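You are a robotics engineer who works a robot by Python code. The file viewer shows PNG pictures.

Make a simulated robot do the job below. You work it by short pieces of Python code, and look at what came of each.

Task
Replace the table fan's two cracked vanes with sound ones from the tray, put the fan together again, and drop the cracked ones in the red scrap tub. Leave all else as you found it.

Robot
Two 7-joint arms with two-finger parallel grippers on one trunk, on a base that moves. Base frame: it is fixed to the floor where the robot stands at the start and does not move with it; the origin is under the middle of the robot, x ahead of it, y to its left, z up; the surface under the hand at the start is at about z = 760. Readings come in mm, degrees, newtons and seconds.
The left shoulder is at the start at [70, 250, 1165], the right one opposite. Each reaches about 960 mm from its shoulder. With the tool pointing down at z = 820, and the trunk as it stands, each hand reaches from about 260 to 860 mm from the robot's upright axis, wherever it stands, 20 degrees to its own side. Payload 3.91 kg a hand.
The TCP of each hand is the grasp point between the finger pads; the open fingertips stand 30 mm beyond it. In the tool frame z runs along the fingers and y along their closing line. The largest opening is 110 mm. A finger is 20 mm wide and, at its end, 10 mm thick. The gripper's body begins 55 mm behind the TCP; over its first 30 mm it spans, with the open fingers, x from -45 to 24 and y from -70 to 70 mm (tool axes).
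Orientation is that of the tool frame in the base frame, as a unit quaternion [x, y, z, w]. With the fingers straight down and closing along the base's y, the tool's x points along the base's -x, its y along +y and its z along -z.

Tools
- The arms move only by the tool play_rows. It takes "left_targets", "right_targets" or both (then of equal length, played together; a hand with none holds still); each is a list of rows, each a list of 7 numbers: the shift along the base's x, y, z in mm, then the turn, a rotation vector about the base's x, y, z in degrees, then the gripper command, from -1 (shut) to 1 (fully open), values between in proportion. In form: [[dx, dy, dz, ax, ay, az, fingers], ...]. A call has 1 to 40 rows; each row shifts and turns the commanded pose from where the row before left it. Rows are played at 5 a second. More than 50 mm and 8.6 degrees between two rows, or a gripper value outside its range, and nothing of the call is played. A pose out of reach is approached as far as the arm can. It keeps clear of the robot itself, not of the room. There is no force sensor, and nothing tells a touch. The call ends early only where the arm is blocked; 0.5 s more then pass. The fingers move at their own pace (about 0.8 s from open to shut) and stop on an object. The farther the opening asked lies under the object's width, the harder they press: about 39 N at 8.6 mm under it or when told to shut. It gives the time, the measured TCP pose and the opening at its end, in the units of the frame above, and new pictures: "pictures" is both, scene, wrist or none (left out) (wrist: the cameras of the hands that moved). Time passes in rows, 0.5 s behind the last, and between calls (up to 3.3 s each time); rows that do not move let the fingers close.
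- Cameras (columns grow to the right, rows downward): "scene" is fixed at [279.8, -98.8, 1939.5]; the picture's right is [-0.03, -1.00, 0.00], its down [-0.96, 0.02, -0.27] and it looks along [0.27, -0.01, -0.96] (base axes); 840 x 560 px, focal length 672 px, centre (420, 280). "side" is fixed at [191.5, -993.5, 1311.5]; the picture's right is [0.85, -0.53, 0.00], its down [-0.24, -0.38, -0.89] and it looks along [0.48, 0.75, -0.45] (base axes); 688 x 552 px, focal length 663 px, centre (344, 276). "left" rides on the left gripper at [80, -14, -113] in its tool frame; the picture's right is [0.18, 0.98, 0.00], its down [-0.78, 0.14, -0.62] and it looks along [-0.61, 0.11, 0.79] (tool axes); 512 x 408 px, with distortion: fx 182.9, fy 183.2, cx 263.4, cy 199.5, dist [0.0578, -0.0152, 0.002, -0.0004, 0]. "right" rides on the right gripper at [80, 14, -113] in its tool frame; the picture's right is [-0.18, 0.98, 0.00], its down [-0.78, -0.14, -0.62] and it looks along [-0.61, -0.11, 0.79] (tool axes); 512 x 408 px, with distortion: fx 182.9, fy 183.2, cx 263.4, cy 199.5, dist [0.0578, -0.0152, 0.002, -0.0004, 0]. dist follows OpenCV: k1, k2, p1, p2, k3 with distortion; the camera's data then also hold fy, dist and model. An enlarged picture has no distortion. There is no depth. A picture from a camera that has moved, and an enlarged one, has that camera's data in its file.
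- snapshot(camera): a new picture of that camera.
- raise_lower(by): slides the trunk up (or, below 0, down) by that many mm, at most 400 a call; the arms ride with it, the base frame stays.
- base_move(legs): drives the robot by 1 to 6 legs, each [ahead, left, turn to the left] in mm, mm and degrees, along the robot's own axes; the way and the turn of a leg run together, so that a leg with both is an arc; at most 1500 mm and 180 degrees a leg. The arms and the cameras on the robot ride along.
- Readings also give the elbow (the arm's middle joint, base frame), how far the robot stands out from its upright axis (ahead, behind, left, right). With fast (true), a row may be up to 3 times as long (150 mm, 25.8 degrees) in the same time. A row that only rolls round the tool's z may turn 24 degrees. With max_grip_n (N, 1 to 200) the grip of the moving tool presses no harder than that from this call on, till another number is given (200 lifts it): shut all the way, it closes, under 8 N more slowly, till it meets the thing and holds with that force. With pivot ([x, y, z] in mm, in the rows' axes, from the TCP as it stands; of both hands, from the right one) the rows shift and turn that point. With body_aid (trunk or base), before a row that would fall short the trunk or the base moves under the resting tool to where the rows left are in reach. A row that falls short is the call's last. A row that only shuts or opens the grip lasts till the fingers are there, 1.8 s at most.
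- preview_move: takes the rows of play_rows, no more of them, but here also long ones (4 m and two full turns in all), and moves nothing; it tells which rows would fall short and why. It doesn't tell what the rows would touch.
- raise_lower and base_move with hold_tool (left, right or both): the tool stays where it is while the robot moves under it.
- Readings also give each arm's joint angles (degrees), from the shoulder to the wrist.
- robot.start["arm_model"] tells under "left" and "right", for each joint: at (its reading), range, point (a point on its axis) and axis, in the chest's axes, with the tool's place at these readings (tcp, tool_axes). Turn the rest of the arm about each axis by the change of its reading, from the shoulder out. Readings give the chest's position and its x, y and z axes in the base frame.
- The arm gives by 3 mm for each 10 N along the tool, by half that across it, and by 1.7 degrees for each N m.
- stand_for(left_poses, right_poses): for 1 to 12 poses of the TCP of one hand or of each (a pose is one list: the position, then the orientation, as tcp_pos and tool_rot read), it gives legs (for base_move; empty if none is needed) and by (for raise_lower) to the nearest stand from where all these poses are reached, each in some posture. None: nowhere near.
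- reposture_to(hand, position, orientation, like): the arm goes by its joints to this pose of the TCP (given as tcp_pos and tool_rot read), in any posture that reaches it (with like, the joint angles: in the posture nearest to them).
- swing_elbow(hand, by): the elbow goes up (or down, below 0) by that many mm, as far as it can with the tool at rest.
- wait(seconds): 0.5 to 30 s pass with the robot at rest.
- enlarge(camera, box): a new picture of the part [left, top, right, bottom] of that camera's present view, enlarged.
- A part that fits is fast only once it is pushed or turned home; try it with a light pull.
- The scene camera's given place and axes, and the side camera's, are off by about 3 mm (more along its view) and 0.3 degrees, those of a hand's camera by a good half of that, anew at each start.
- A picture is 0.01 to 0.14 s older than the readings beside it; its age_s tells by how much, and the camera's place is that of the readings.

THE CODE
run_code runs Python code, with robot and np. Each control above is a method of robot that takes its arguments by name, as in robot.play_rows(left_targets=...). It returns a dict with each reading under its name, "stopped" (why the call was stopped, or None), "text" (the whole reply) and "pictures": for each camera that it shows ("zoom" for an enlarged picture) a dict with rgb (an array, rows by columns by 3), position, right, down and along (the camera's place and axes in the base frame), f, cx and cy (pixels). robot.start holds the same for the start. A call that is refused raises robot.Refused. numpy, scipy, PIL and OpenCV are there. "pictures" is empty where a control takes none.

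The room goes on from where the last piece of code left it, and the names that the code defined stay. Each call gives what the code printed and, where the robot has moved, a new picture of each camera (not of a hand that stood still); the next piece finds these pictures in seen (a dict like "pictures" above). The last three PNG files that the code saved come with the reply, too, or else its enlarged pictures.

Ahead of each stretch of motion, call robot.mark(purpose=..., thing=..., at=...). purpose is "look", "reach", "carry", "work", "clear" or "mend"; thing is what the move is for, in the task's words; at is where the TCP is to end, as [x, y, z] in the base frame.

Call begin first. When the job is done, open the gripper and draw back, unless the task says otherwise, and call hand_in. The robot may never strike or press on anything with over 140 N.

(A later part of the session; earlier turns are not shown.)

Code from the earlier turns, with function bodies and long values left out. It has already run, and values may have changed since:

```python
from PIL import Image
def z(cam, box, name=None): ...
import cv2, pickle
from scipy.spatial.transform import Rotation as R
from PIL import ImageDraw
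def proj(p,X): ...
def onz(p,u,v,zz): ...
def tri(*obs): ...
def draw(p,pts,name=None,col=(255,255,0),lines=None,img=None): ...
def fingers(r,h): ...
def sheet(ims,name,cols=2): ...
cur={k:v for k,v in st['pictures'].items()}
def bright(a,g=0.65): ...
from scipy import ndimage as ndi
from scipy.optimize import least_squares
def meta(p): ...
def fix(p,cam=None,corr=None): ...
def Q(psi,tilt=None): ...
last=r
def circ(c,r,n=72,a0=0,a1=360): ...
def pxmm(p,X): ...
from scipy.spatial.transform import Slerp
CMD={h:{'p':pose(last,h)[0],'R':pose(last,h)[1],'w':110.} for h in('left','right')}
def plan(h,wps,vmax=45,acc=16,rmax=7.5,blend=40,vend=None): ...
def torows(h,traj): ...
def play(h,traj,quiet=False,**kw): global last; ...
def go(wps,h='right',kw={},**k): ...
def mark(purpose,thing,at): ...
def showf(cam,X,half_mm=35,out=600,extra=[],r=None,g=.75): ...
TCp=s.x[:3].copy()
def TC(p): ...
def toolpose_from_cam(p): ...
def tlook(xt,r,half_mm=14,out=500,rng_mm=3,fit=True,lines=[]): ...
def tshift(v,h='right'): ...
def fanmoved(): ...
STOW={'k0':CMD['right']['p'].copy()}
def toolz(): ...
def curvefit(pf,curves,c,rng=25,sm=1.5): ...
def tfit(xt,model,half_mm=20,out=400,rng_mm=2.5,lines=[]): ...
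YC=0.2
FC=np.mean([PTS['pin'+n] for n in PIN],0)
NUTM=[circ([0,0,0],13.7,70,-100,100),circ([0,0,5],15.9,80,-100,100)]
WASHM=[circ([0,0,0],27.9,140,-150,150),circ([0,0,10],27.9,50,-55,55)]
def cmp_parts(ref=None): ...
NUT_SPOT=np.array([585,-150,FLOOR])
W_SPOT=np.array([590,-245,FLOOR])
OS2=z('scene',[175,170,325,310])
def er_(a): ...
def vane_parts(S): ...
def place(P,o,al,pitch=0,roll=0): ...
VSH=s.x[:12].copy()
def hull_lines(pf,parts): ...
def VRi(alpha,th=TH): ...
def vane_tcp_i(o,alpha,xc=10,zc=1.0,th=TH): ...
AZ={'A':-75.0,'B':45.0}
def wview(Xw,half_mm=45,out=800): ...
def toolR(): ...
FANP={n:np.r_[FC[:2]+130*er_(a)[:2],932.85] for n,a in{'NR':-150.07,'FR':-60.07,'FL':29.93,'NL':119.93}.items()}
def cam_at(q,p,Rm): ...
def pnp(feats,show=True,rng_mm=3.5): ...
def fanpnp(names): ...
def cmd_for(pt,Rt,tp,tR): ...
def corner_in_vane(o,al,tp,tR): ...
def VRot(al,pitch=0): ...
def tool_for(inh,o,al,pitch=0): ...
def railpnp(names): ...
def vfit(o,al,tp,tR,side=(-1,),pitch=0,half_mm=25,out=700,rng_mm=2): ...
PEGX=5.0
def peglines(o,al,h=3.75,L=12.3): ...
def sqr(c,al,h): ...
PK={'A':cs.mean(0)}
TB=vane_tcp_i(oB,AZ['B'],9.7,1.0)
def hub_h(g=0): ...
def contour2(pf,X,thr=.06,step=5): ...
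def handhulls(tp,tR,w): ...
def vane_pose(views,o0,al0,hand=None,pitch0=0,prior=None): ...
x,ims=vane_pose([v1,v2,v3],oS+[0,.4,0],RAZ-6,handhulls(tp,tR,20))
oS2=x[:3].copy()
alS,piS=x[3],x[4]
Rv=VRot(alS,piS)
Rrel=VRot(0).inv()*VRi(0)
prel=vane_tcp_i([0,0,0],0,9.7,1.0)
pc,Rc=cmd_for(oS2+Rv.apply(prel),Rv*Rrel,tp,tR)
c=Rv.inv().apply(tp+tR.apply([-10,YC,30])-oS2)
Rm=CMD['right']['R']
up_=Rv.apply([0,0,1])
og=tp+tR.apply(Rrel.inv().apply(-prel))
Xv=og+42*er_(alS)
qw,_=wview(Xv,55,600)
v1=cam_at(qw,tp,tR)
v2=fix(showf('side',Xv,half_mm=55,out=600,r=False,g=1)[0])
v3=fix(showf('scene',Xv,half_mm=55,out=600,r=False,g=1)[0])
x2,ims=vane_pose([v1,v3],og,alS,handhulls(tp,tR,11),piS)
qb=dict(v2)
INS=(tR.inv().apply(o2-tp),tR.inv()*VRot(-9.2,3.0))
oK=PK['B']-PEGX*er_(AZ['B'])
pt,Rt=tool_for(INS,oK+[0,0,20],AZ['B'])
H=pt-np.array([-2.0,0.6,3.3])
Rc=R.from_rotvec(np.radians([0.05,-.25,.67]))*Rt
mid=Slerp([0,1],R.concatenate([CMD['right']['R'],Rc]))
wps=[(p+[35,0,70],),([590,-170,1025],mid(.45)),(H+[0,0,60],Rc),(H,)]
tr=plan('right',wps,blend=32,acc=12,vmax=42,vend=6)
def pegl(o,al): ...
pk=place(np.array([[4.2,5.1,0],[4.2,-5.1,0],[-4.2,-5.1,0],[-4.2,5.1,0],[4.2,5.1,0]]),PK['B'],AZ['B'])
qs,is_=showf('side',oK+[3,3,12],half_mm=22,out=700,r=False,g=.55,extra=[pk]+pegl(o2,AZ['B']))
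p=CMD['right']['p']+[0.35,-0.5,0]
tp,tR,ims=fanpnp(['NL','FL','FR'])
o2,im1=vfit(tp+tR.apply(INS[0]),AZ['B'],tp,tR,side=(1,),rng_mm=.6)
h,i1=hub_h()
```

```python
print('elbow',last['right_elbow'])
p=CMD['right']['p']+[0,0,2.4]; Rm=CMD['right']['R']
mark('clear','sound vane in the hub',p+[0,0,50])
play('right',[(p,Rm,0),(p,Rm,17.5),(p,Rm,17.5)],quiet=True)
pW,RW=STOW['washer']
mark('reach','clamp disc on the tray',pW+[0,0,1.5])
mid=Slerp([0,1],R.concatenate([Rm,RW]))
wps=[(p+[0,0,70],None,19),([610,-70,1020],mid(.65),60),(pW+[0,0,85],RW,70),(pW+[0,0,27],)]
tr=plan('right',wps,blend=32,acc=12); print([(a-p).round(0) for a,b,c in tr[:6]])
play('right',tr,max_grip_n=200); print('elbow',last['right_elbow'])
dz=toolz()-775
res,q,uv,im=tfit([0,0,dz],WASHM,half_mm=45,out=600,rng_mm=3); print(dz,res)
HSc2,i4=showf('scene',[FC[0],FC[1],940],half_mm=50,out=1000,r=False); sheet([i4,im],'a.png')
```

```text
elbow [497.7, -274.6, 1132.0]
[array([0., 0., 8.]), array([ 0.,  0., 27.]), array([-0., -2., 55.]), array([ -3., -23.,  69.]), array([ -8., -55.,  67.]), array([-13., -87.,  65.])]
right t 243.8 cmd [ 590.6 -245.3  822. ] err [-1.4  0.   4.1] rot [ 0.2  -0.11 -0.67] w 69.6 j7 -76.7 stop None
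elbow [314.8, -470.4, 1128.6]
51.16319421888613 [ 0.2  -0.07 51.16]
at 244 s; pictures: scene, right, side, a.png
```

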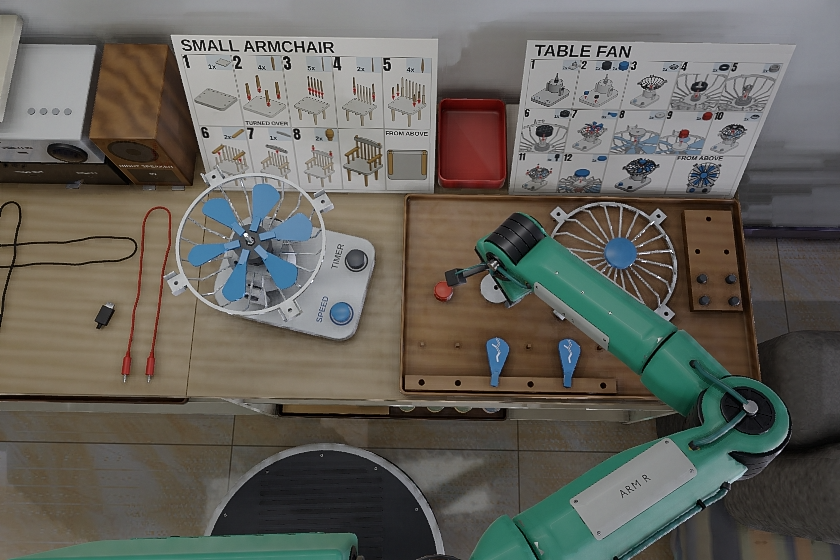

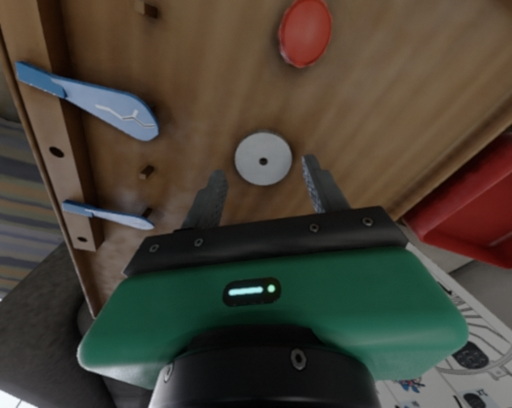

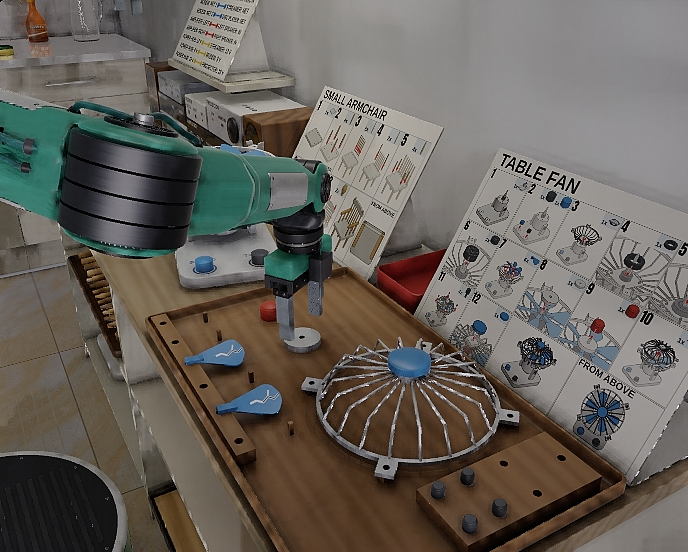

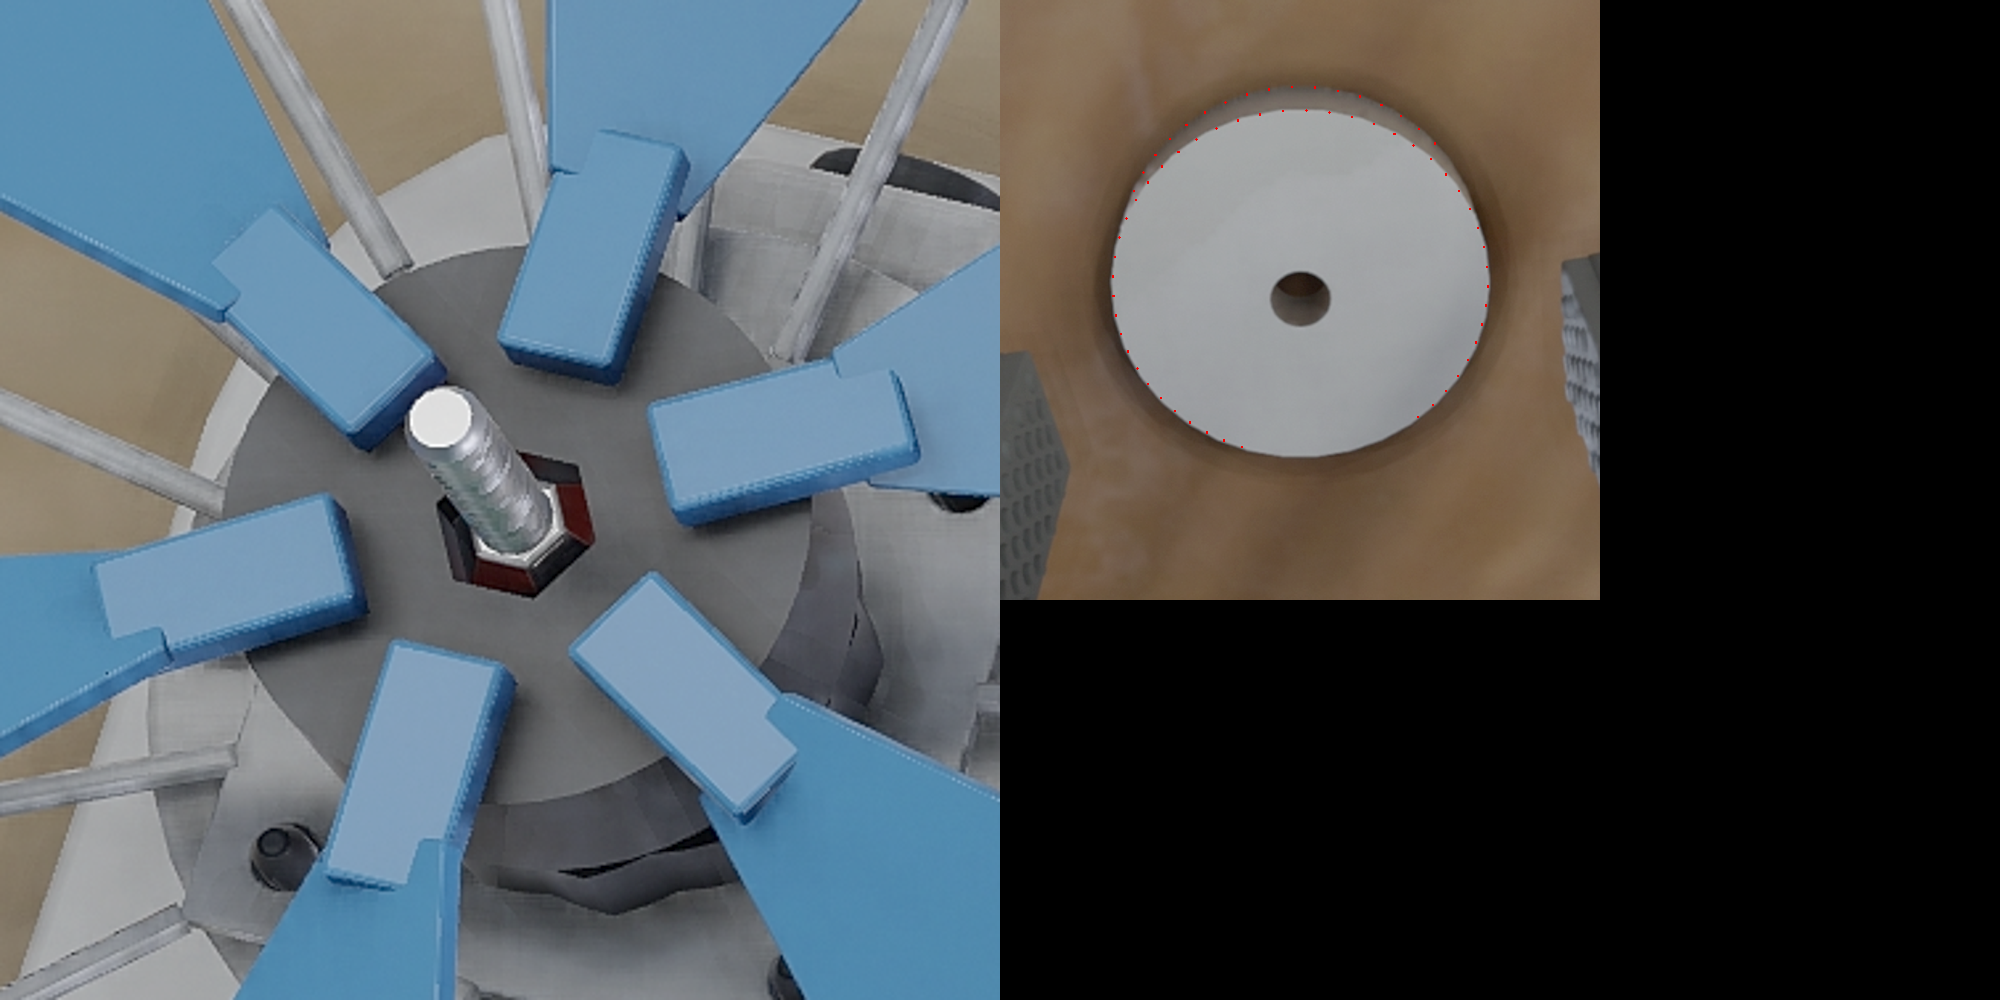

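```python
def edgepts(pf,C,rng=8,sm=1.2):
    P=proj(pf,C); T=np.gradient(P,axis=0); N=np.c_[T[:,1],-T[:,0]]; N/=np.linalg.norm(N,axis=1)[:,None]
    g=cv2.GaussianBlur(pf['rgb'].astype(np.float32),(0,0),sm); s_=np.arange(-rng,rng+.01,.25)
    U=(P[:,None,0]+s_*N[:,None,0]-.5).astype(np.float32); Vv=(P[:,None,1]+s_*N[:,None,1]-.5).astype(np.float32)
    pr=cv2.remap(g,U,Vv,cv2.INTER_CUBIC); d=np.linalg.norm(np.gradient(ndi.gaussian_filter1d(pr,2,axis=1),axis=1),axis=2)
    return P+s_[d.argmax(1)][:,None]*N,d.max(1)
def circ3(pf,X,r,a0=0,a1=360,rng=7):
    E,wt=edgepts(pf,circ(X,r,200,a0,a1),rng); Wp=np.array([onz(pf,u,v,X[2]) for u,v in E])
    s=least_squares(lambda x:(np.hypot(Wp[:,0]-x[0],Wp[:,1]-x[1])-x[2])/.1,[X[0],X[1],r],loss='cauchy'); return s.x
c=circ3(TC(q),res,27.9); print('circle at assumed depth',c,'-> depth for r=27.93:',(dz-TCp[2])*27.93/c[2]+TCp[2])
tp,tR=toolpose_from_cam(cur['right']); print(tp,last['right_tcp_pos'])
qs,is_=showf('side',W_SPOT+[0,0,25],half_mm=50,out=800,r=False); pf=fix(qs); qc_,ic=showf('scene',W_SPOT+[0,0,10],half_mm=40,out=600,r=False)
uv1,_=curvefit(pf,[circ(W_SPOT+[0,0,10],27.9,100,-120,120)],W_SPOT+[0,0,10],rng=25); uv2,_=curvefit(fix(qc_),[circ(W_SPOT+[0,0,10],27.9,100,60,240)],W_SPOT+[0,0,10],rng=25)
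print('disc top',tri((pf,*uv1),(fix(qc_),*uv2)))
draw(pf,None,'a.png',lines=fingers(last,'right'))
```

```text
circle at assumed depth [ 0.11 -0.08 28.08] -> depth for r=27.93: 50.24899766637547
[ 589.91 -244.62  826.23] [589.2, -245.3, 826.1]
disc top (array([ 588.67, -244.67,  774.32]), array([0.11, 0.11]))
at 244 s; pictures: a.png
```

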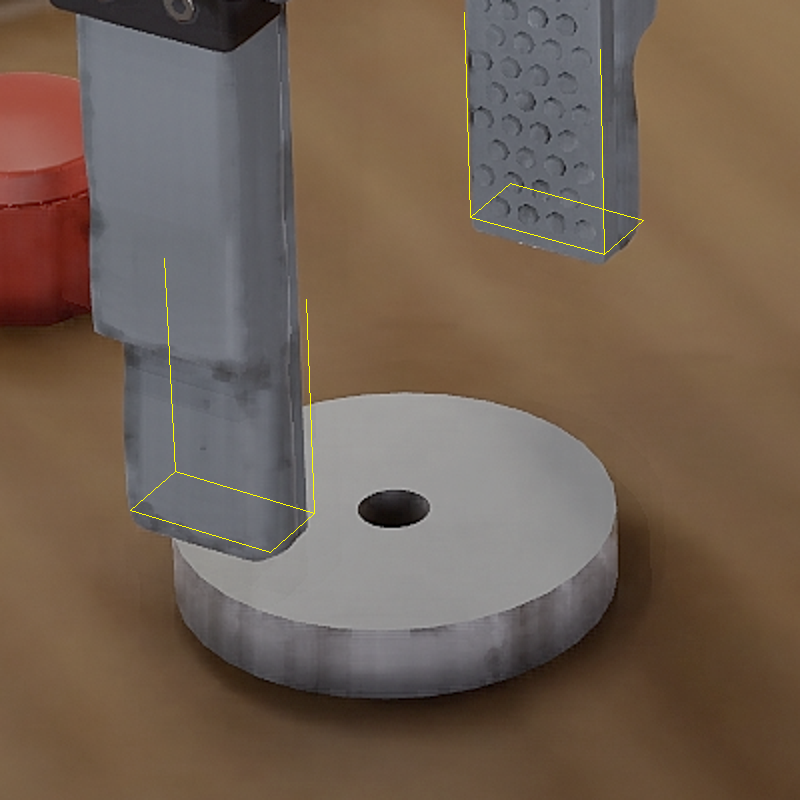

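```python
res=onz(TC(q),*proj(TC(q),c[:2].tolist()+[dz]),50.3)
go([(tshift([res[0],res[1]-YC,28.0]),None,66)],acc=8)
res,q,uv,im0=tfit([0,0,22.3],WASHM,half_mm=45,out=500,rng_mm=3); c=circ3(TC(q),res,27.9); d2=(22.3-TCp[2])*27.93/c[2]+TCp[2]; print(res,d2)
assert abs(d2-22.3)<1.6 and np.hypot(*res[:2])<2
p=tshift([res[0]*.8,res[1]-YC,0]); Rm=CMD['right']['R']
play('right',[(p,Rm,60),(p,Rm,0),(p,Rm,0),(p,Rm,0)]); assert 53<last['right_grip_width']<56
mark('carry','clamp disc back onto the shaft',[FC[0],FC[1],973])
H=np.array([FC[0],FC[1],1006])-np.array([-1.2,0.4,2.4])
go([(p+[0,0,80],),([615,-60,1025],Q(-28)),(H+[0,0,25],Q(-14.5)),(H,)],blend=40,acc=12,vmax=42,vend=7)
res,q,uv,im1=tfit([0,0,22.3],WASHM,half_mm=45,out=600,rng_mm=3); c=circ3(TC(q),res,27.9); wz=(22.3-TCp[2])*27.93/c[2]+TCp[2]; inw=onz(TC(q),*proj(TC(q),[c[0],c[1],22.3]),wz); print('in hand',inw)
tp,tR,ims=fanpnp(['NR','NL']); wb=tp+tR.apply(inw+[0,0,10]); print('disc bottom vs shaft top',wb-FANP['shaft'])
qs,is_=showf('side',FANP['shaft']+[0,0,5],half_mm=38,out=600,r=False,extra=[circ(wb,28),circ(FANP['shaft'],3)]); sheet([im1,is_],'a.png'); sheet(ims,'b.png')
```

```text
right t 244.9 cmd [ 590.16 -244.95  794.  ] err [-2.26  1.45  2.4 ] rot [ 0.26 -0.02 -0.67] w 66.5 j7 -76.4 stop None
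[-1.78  0.32 22.3 ] 21.939788235456902
right t 246.0 cmd [ 590.98 -246.12  794.  ] err [-1.08  0.32  1.6 ] rot [ 0.2  -0.11 -0.67] w 54.1 j7 -76.8 stop None
right t 250.6 cmd [ 632.39  157.38 1003.6 ] err [-0.89  1.62  1.7 ] rot [ 0.03  0.23 -1.01] w 54.1 j7 -88.2 stop None
in hand [-0.26  0.   21.82]
pnp n 1 res mm [ 0. -0.] tool-cmd [-1.67  1.6   2.38] rot [ 0.02  0.19 -0.94] vs readings [-0.22  0.13 -0.02  0.    0.   -0.01]
disc bottom vs shaft top [-0.32  1.15  9.15]
at 251 s; pictures: scene, right, side, a.png, b.png
```

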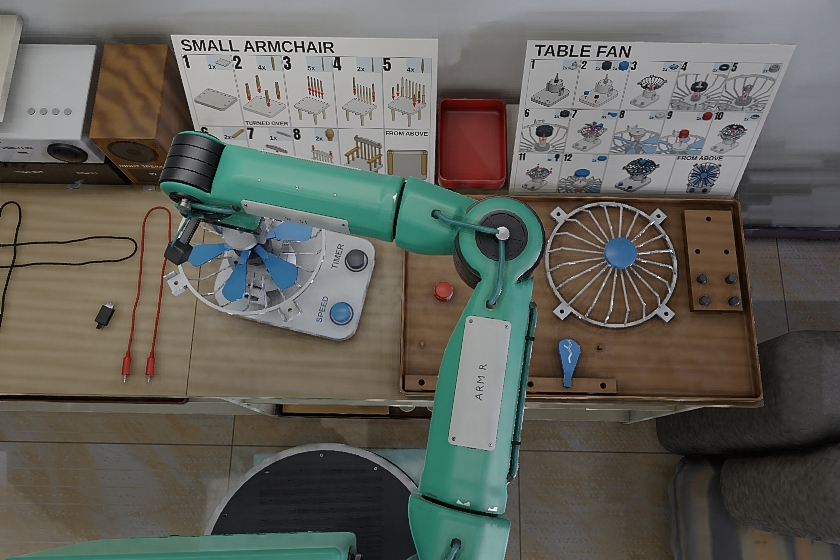

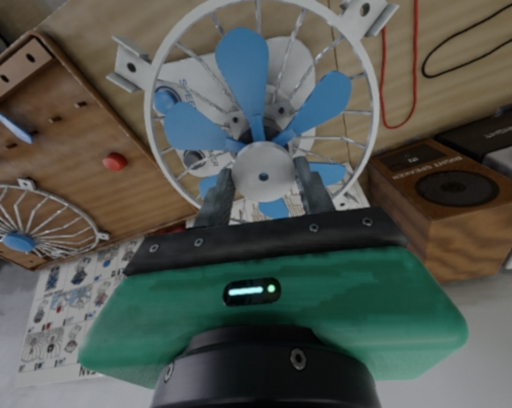

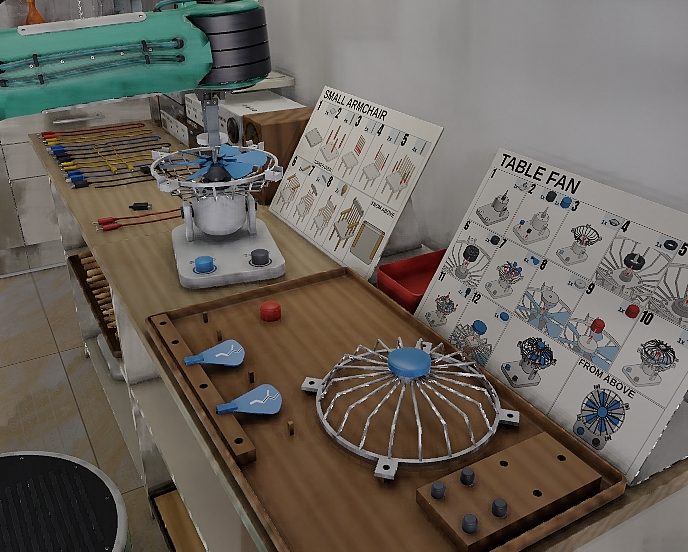

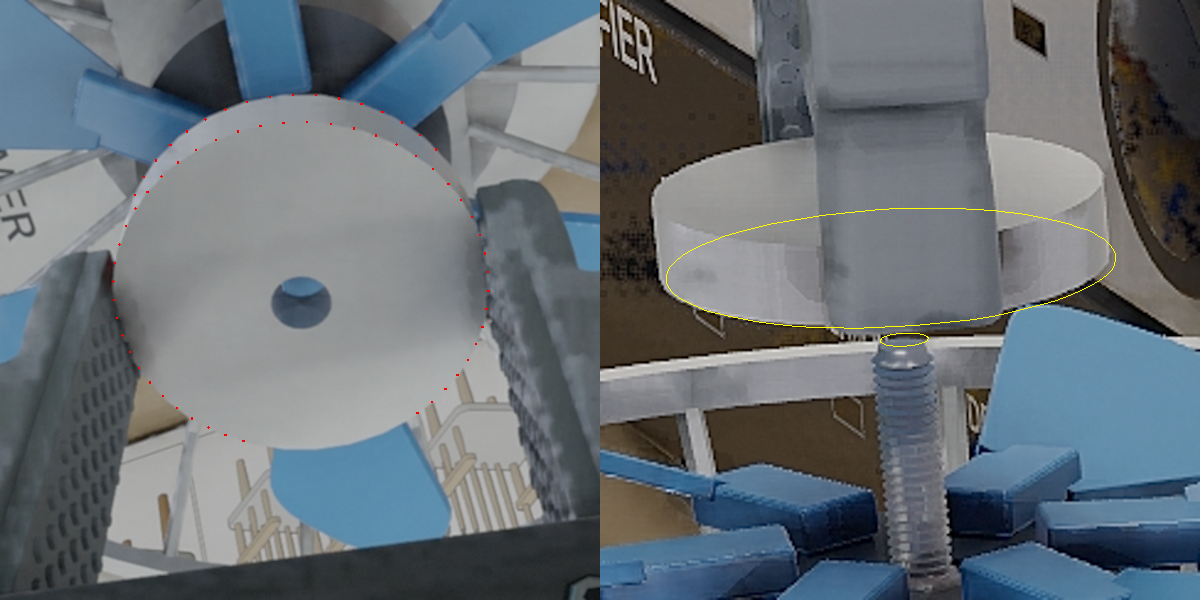

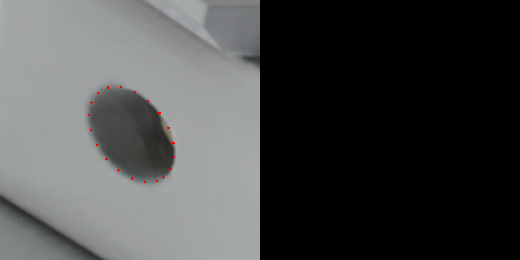

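```python
Of=fix(OS2); Rc0=np.r_[FC[:2],932.85]
for r0 in(113,118): print(r0,circ3(Of,Rc0,r0,rng=6))
Of2=dict(Of); Of2['rgb']=bright(Of['rgb'],.8); draw(Of2,None,'a.png',lines=[circ(Rc0,113,200),circ(Rc0,118,200)])
qw=z('right',[125,0,405,223]); qw['cam']='right'; qc=cam_at(qw,tp,tR); qc['rgb']=np.array(Image.fromarray(qw['rgb']).resize((1024,816),Image.BICUBIC)); qc['f']*=2; qc['cx']*=2; qc['cy']*=2
draw(qc,None,'b.png',lines=[circ(Rc0,113,200),circ(Rc0,118,200),circ(FANP['NL'],3.3),circ(FANP['NR'],3.3)])
```

```text
113 [630.82 157.52 112.73]
118 [630.79 157.53 117.82]
at 251 s; pictures: a.png, b.png
```

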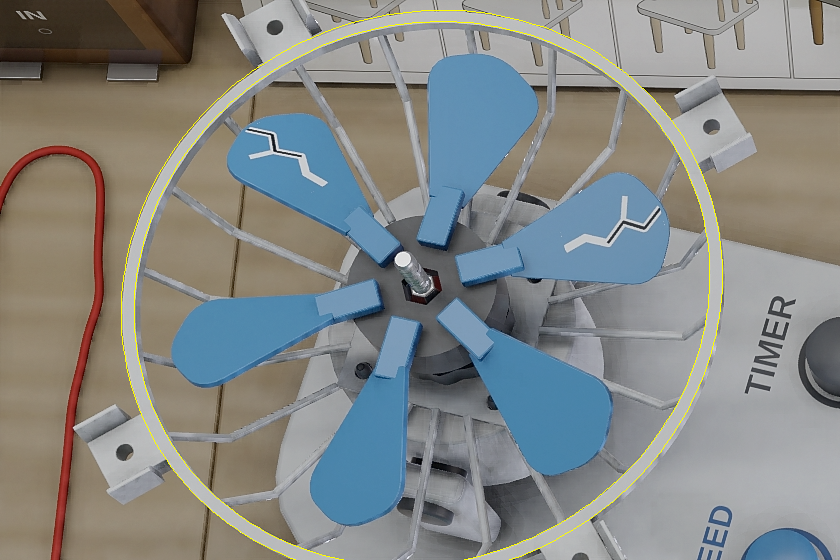

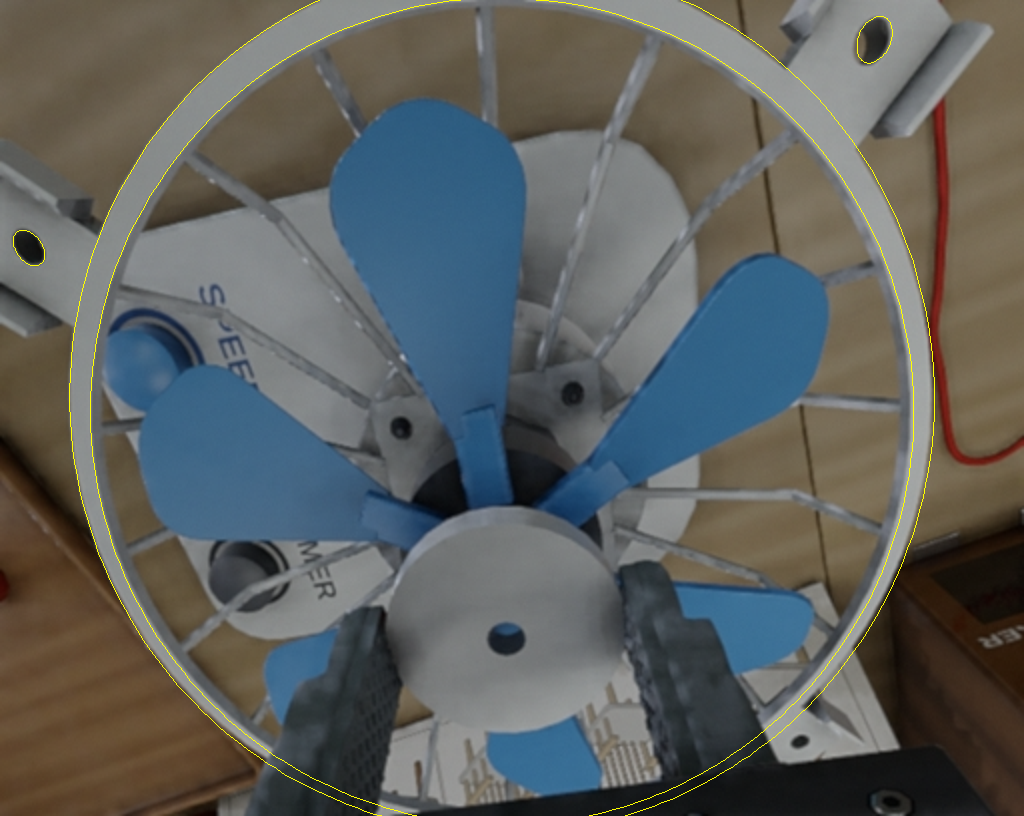

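```python
def pnp(feats,rng_mm=3.5,border=4):
    p0=(toolpose_from_cam(cur['right'])[0]+np.array(last['right_tcp_pos']))/2; R0=toolR(); ob=[]; ims=[]
    for X,cs in feats:
        xt=R0.inv().apply(X-p0); u,v=proj(TC(cur['right']),xt)
        if not(border<u<512-border and border<v<408-border): continue
        _,q,_,_=tlook(xt,1,half_mm=11,out=260,fit=False); qc=cam_at(q,p0,R0)
        uv,P=curvefit(qc,[X+c for c in cs],X,rng=min(60,int(rng_mm*pxmm(qc,X))),sm=1.5); ob.append((X,meta(q),uv))
        im=Image.fromarray(bright(q['rgb'])); d=ImageDraw.Draw(im)
        for u,v in P[::3]: d.ellipse([u-.7,v-.7,u+.7,v+.7],fill=(255,0,0))
        ims.append(im)
    def f(x):
        p=p0+x[:3]; Rm=R.from_rotvec(np.radians(x[3:]))*R0
        return np.r_[np.concatenate([(proj(cam_at(q,p,Rm),X)-uv)/pxmm(cam_at(q,p,Rm),X)/.15 for X,q,uv in ob]),x[:3]/1.5,x[3:]/.2]
    s=least_squares(f,np.zeros(6),loss='soft_l1',f_scale=2); p=p0+s.x[:3]; Rm=R.from_rotvec(np.radians(s.x[3:]))*R0
    print('pnp n',len(ob),'res mm',(s.fun[:-6]*.15).round(2),'tool-cmd',p-CMD['right']['p'],'rot',np.degrees((Rm*CMD['right']['R'].inv()).as_rotvec()))
    return p,Rm,ims
tp,tR,ims=fanpnp(['NR','NL','FL']); wb=tp+tR.apply(inw+[0,0,10]); print('disc bottom vs shaft top',wb-FANP['shaft'])
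qs,is_=showf('side',FANP['shaft']+[0,0,5],half_mm=38,out=600,r=False,extra=[circ(wb,28),circ(FANP['shaft'],3)]); is_.save('a.png'); sheet(ims,'b.png',3)
```

```text
pnp n 3 res mm [ 0.02 -0.02 -0.04 -0.03  0.02  0.05] tool-cmd [-1.9   1.88  3.41] rot [ 0.08 -0.02 -0.89]
disc bottom vs shaft top [-0.43  1.46 10.19]
at 251 s; pictures: a.png, b.png
```

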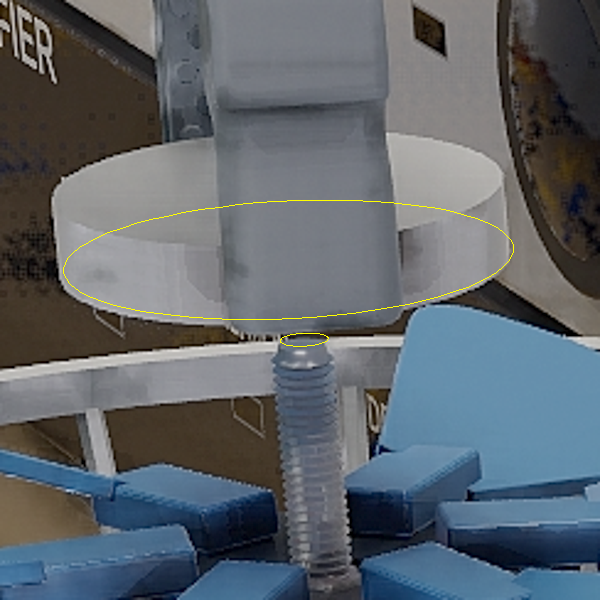

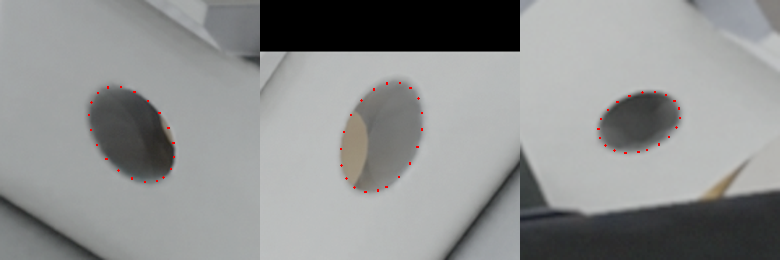

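```python
p=CMD['right']['p']+[1.0,-1.65,0]
go([(p-[0,0,6],),(p-[0,0,14],)],acc=2.5,vmax=5,blend=2)
tp,tR,ims=fanpnp(['NR','FL']); wb=tp+tR.apply(inw+[0,0,10]); print('disc bottom vs shaft top',wb-FANP['shaft'],toolz())
res,q,uv,im1=tfit([0,0,22.3],WASHM,half_mm=45,out=600,rng_mm=3); print(res)
qs,is_=showf('side',FANP['shaft']-[0,0,5],half_mm=38,out=600,r=False); sheet([im1,is_],'a.png')
```

```text
right t 252.0 cmd [633.39 155.73 989.6 ] err [-1.89  1.87  3.3 ] rot [ 0.13  0.1  -1.01] w 54.1 j7 -88.4 stop None
pnp n 2 res mm [-0.01  0.    0.   -0.  ] tool-cmd [-1.87  1.4   3.51] rot [ 0.12  0.09 -0.88]
disc bottom vs shaft top [ 0.53 -0.65 -3.71] 992.9219463288789
[-0.32 -0.07 22.3 ]
at 252 s; pictures: scene, right, side, a.png
```

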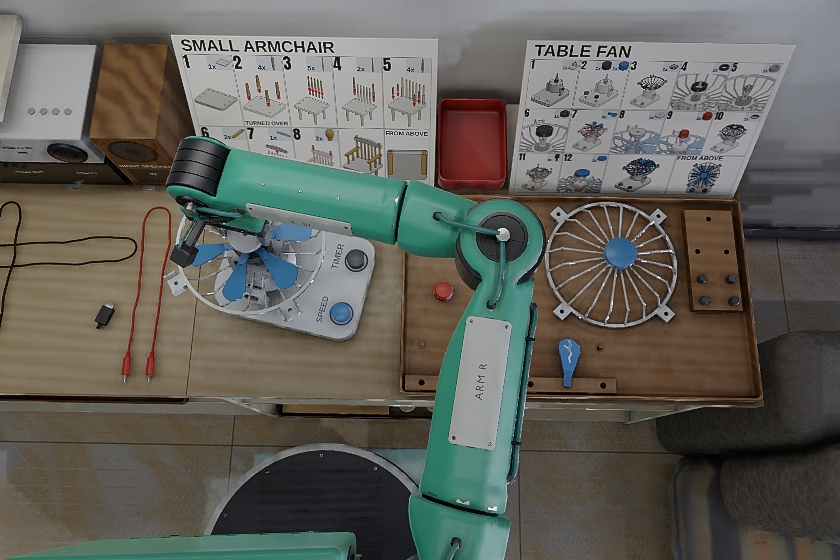

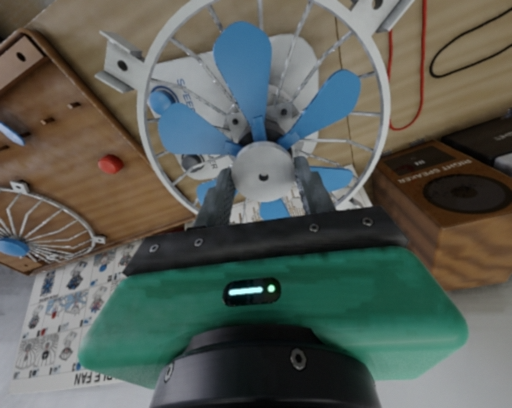

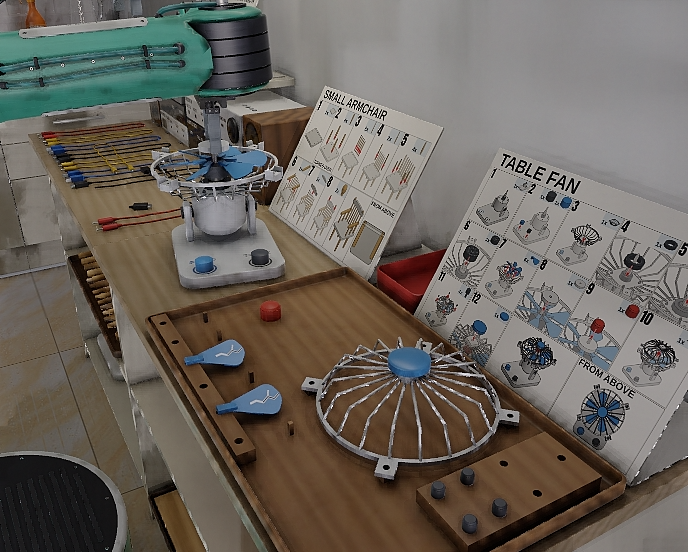

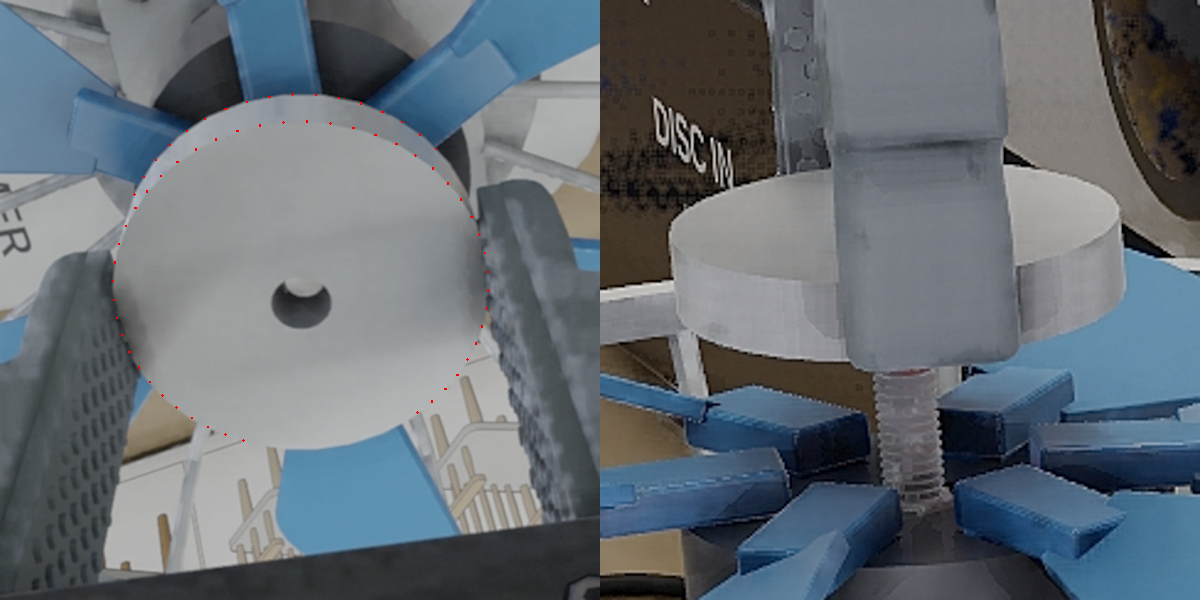

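```python
go([(CMD['right']['p']-[0.1,-0.1,21.3],)],acc=3,vmax=7)
tp,tR,ims=fanpnp(['NR','FL']); wb=tp+tR.apply(inw+[0,0,10]); print('disc bottom',wb); q,im=cmp_parts()
assert wb[2]<942
p=CMD['right']['p']+[0,0,.6]; Rm=CMD['right']['R']
mark('clear','clamp disc on the shaft',p+[0,0,50]); play('right',[(p,Rm,68),(p,Rm,68)],quiet=True)
pN,RN=STOW['nut']
mark('reach','red nut on the tray',pN+[0,0,3])
go([(p+[0,0,55],None,66),([600,-50,1020],Q(-5),55),(pN+[0,0,110],RN,50),(pN+[0,0,40],)],blend=35,acc=12)
dz=toolz()-(764.3+23)
res,q,uv,im1=tfit([0,0,dz],NUTM,half_mm=30,out=600,rng_mm=3); print(dz,res)
tp=np.array(last['right_tcp_pos']); qs,is_=showf('side',NUT_SPOT+[0,0,30],half_mm=45,out=600); sheet([im1,is_],'a.png'); im.save('b.png')
```

```text
right t 253.1 cmd [633.29 155.83 968.3 ] err [-1.69  1.67  3.4 ] rot [ 0.03  0.23 -1.01] w 54.1 j7 -88.2 stop None
pnp n 2 res mm [-0.02  0.04  0.01 -0.06] tool-cmd [-2.89  1.13  1.49] rot [-0.07  0.39 -0.32]
disc bottom [630.44 156.86 937.97]
washer [ 0.7  -0.07] 0.75 | vane near [-0.28  0.  ] 0.97 | vane cracked [ 1.5  -1.77] 0.36 | vane left [-0.96  0.02] 0.88 | hub [-0.1   0.09] 0.92 | ring [-0.08  0.  ] 0.99 | 
right t 257.9 cmd [ 586.   -150.    836.51] err [-1.4   1.    1.49] rot [ 0.34  0.11 -0.8 ] w 50.4 j7 -123.1 stop None
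51.345940744002974 [-0.46 -0.84 51.35]
at 258 s; pictures: scene, right, side, a.png, b.png
```

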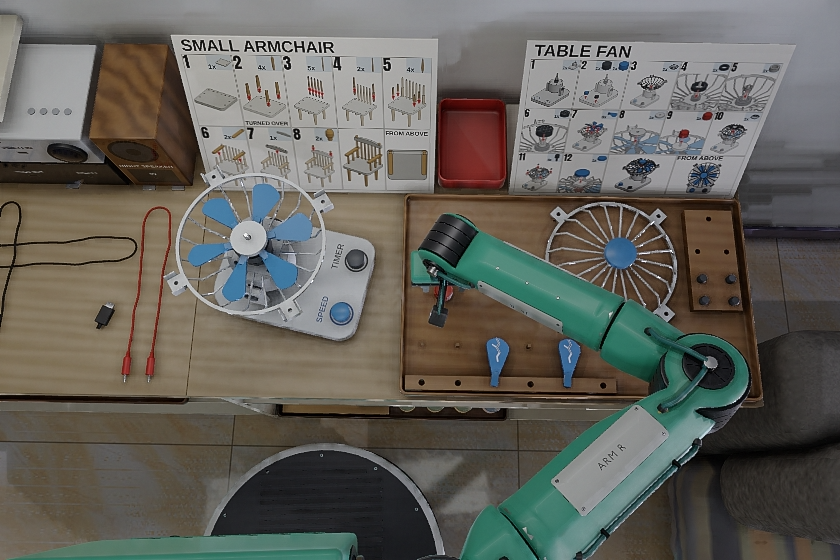

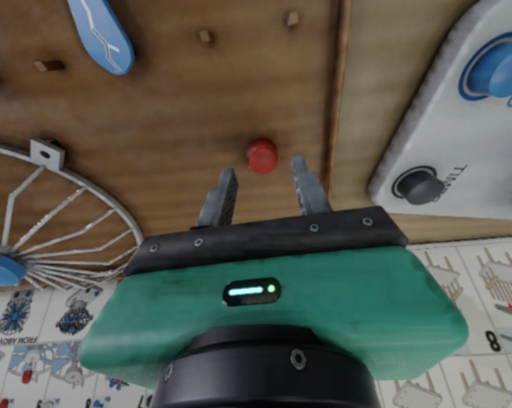

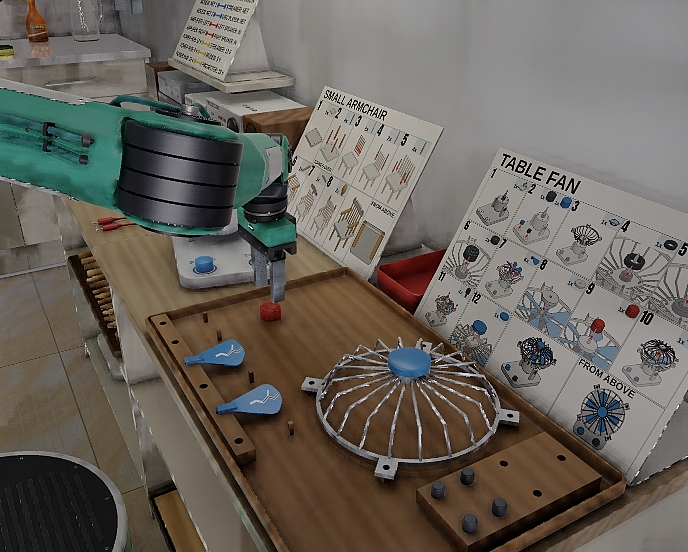

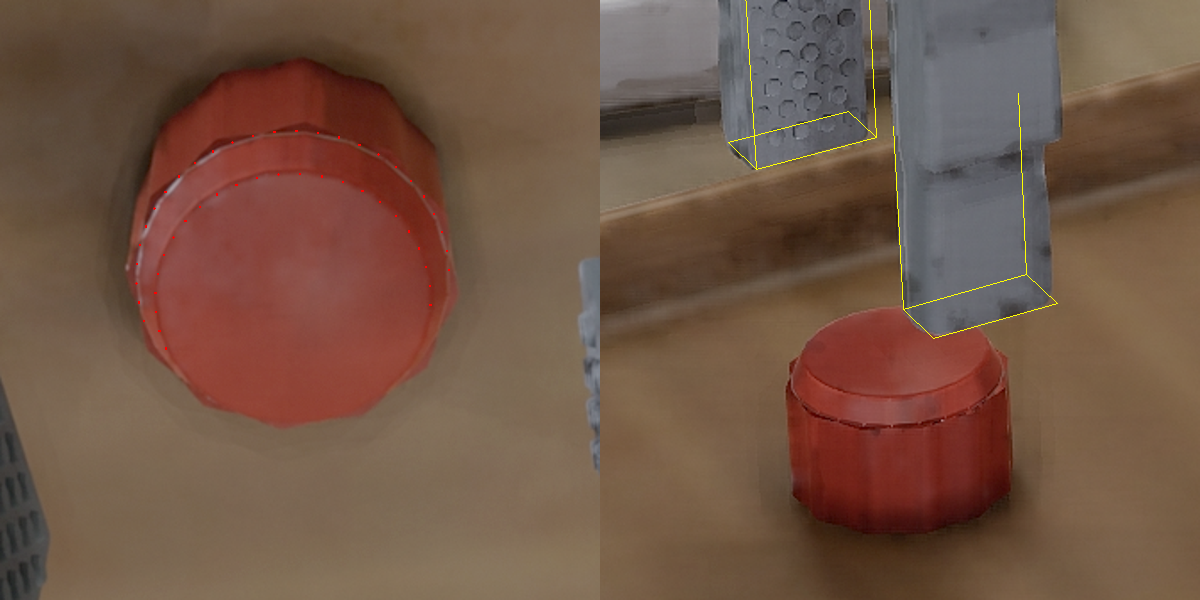

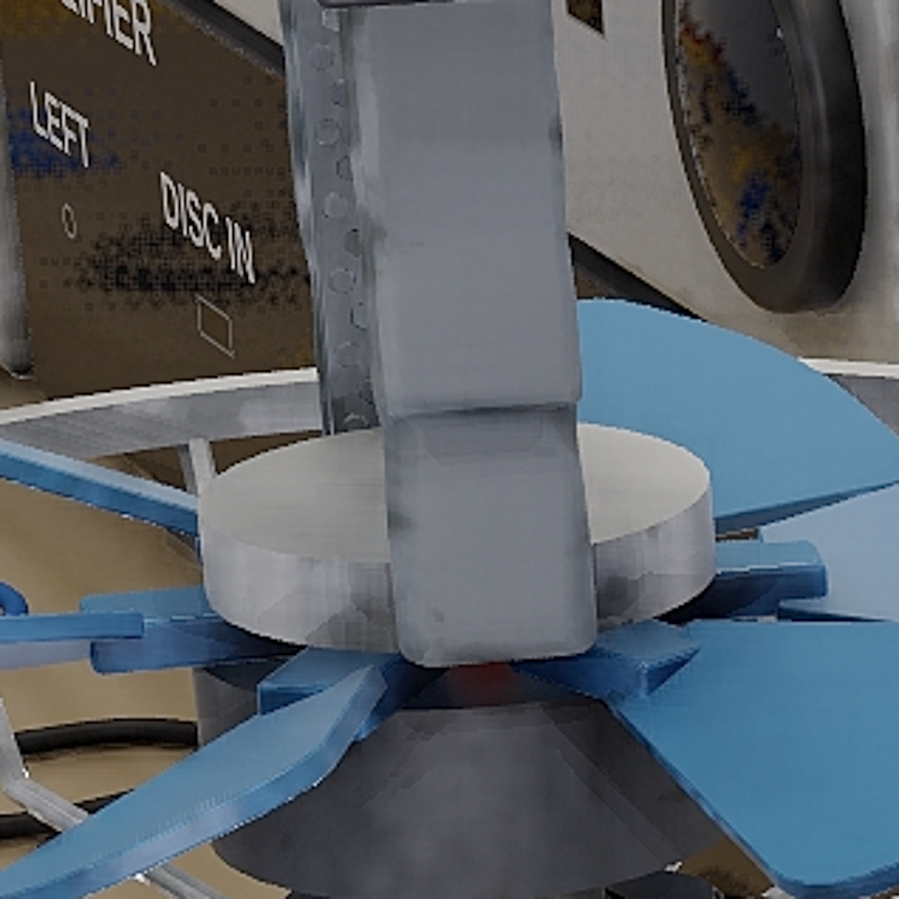

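```python
go([(tshift([res[0]-.2,res[1]-YC,20]),),(tshift([res[0]-.2,res[1]-YC,40.3]),None,46)],acc=8,blend=5)
res,q,uv,im0=tfit([0,0,10.5],NUTM,half_mm=30,out=500,rng_mm=3); print(res,toolz()-787.3)
assert np.hypot(*res[:2])<2.2
p=tshift([res[0]*.9,res[1]-YC,0]); Rm=CMD['right']['R']
play('right',[(p,Rm,39),(p,Rm,0),(p,Rm,0),(p,Rm,0)]); assert 31<last['right_grip_width']<34.5
nz=toolz()-787.3
mark('carry','red nut back onto the shaft',[FC[0],FC[1],989])
H=np.array([FC[0],FC[1],965+7+33.5])-np.array([-1.6,0.6,2.6])
go([(p+[0,0,80],),([610,-50,1025],Q(22)),(H+[0,0,25],Q(60.7)),(H,)],blend=40,acc=12,vmax=42,vend=7); psi=60.7
inn,q,uv,im1=tfit([0,0,10.5],NUTM,half_mm=30,out=600,rng_mm=3); print('in hand',inn,nz)
tp,tR,ims=fanpnp(['NR','NL','FR']); nb=tp+tR.apply(inn+[0,0,23]); print('nut bottom vs shaft top',nb-FANP['shaft'])
qs,is_=showf('side',FANP['shaft']+[0,0,8],half_mm=30,out=800,r=False,extra=[circ(nb+[0,0,18],16),circ(nb+[0,0,23],13.7),circ(FANP['shaft'],3)]); sheet([im1,is_],'a.png'); sheet(ims,'b.png',3)
```

```text
right t 259.5 cmd [ 586.66 -151.04  796.21] err [-0.16  0.44  2.29] rot [ 0.23 -0.23 -0.8 ] w 45.7 j7 -123.3 stop None
[ 1.25  0.99 10.5 ] 11.10184342362436
right t 260.6 cmd [ 585.53 -150.26  796.21] err [-1.23  1.16  2.49] rot [ 0.23 -0.11 -0.8 ] w 32.6 j7 -123.0 stop None
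right t 265.0 cmd [ 632.79  157.18 1002.9 ] err [-1.29  1.92  1.5 ] rot [ 0.24  0.27 -0.86] w 32.6 j7 -163.5 stop None
in hand [ 0.5   0.12 10.5 ] 11.870936384764263
pnp n 2 res mm [ 0.01 -0.   -0.01 -0.  ] tool-cmd [-2.55  1.17  3.15] rot [ 0.27  0.25 -0.79]
nut bottom vs shaft top [-1.44  0.36  7.55]
at 265 s; pictures: scene, right, side, a.png, b.png
```

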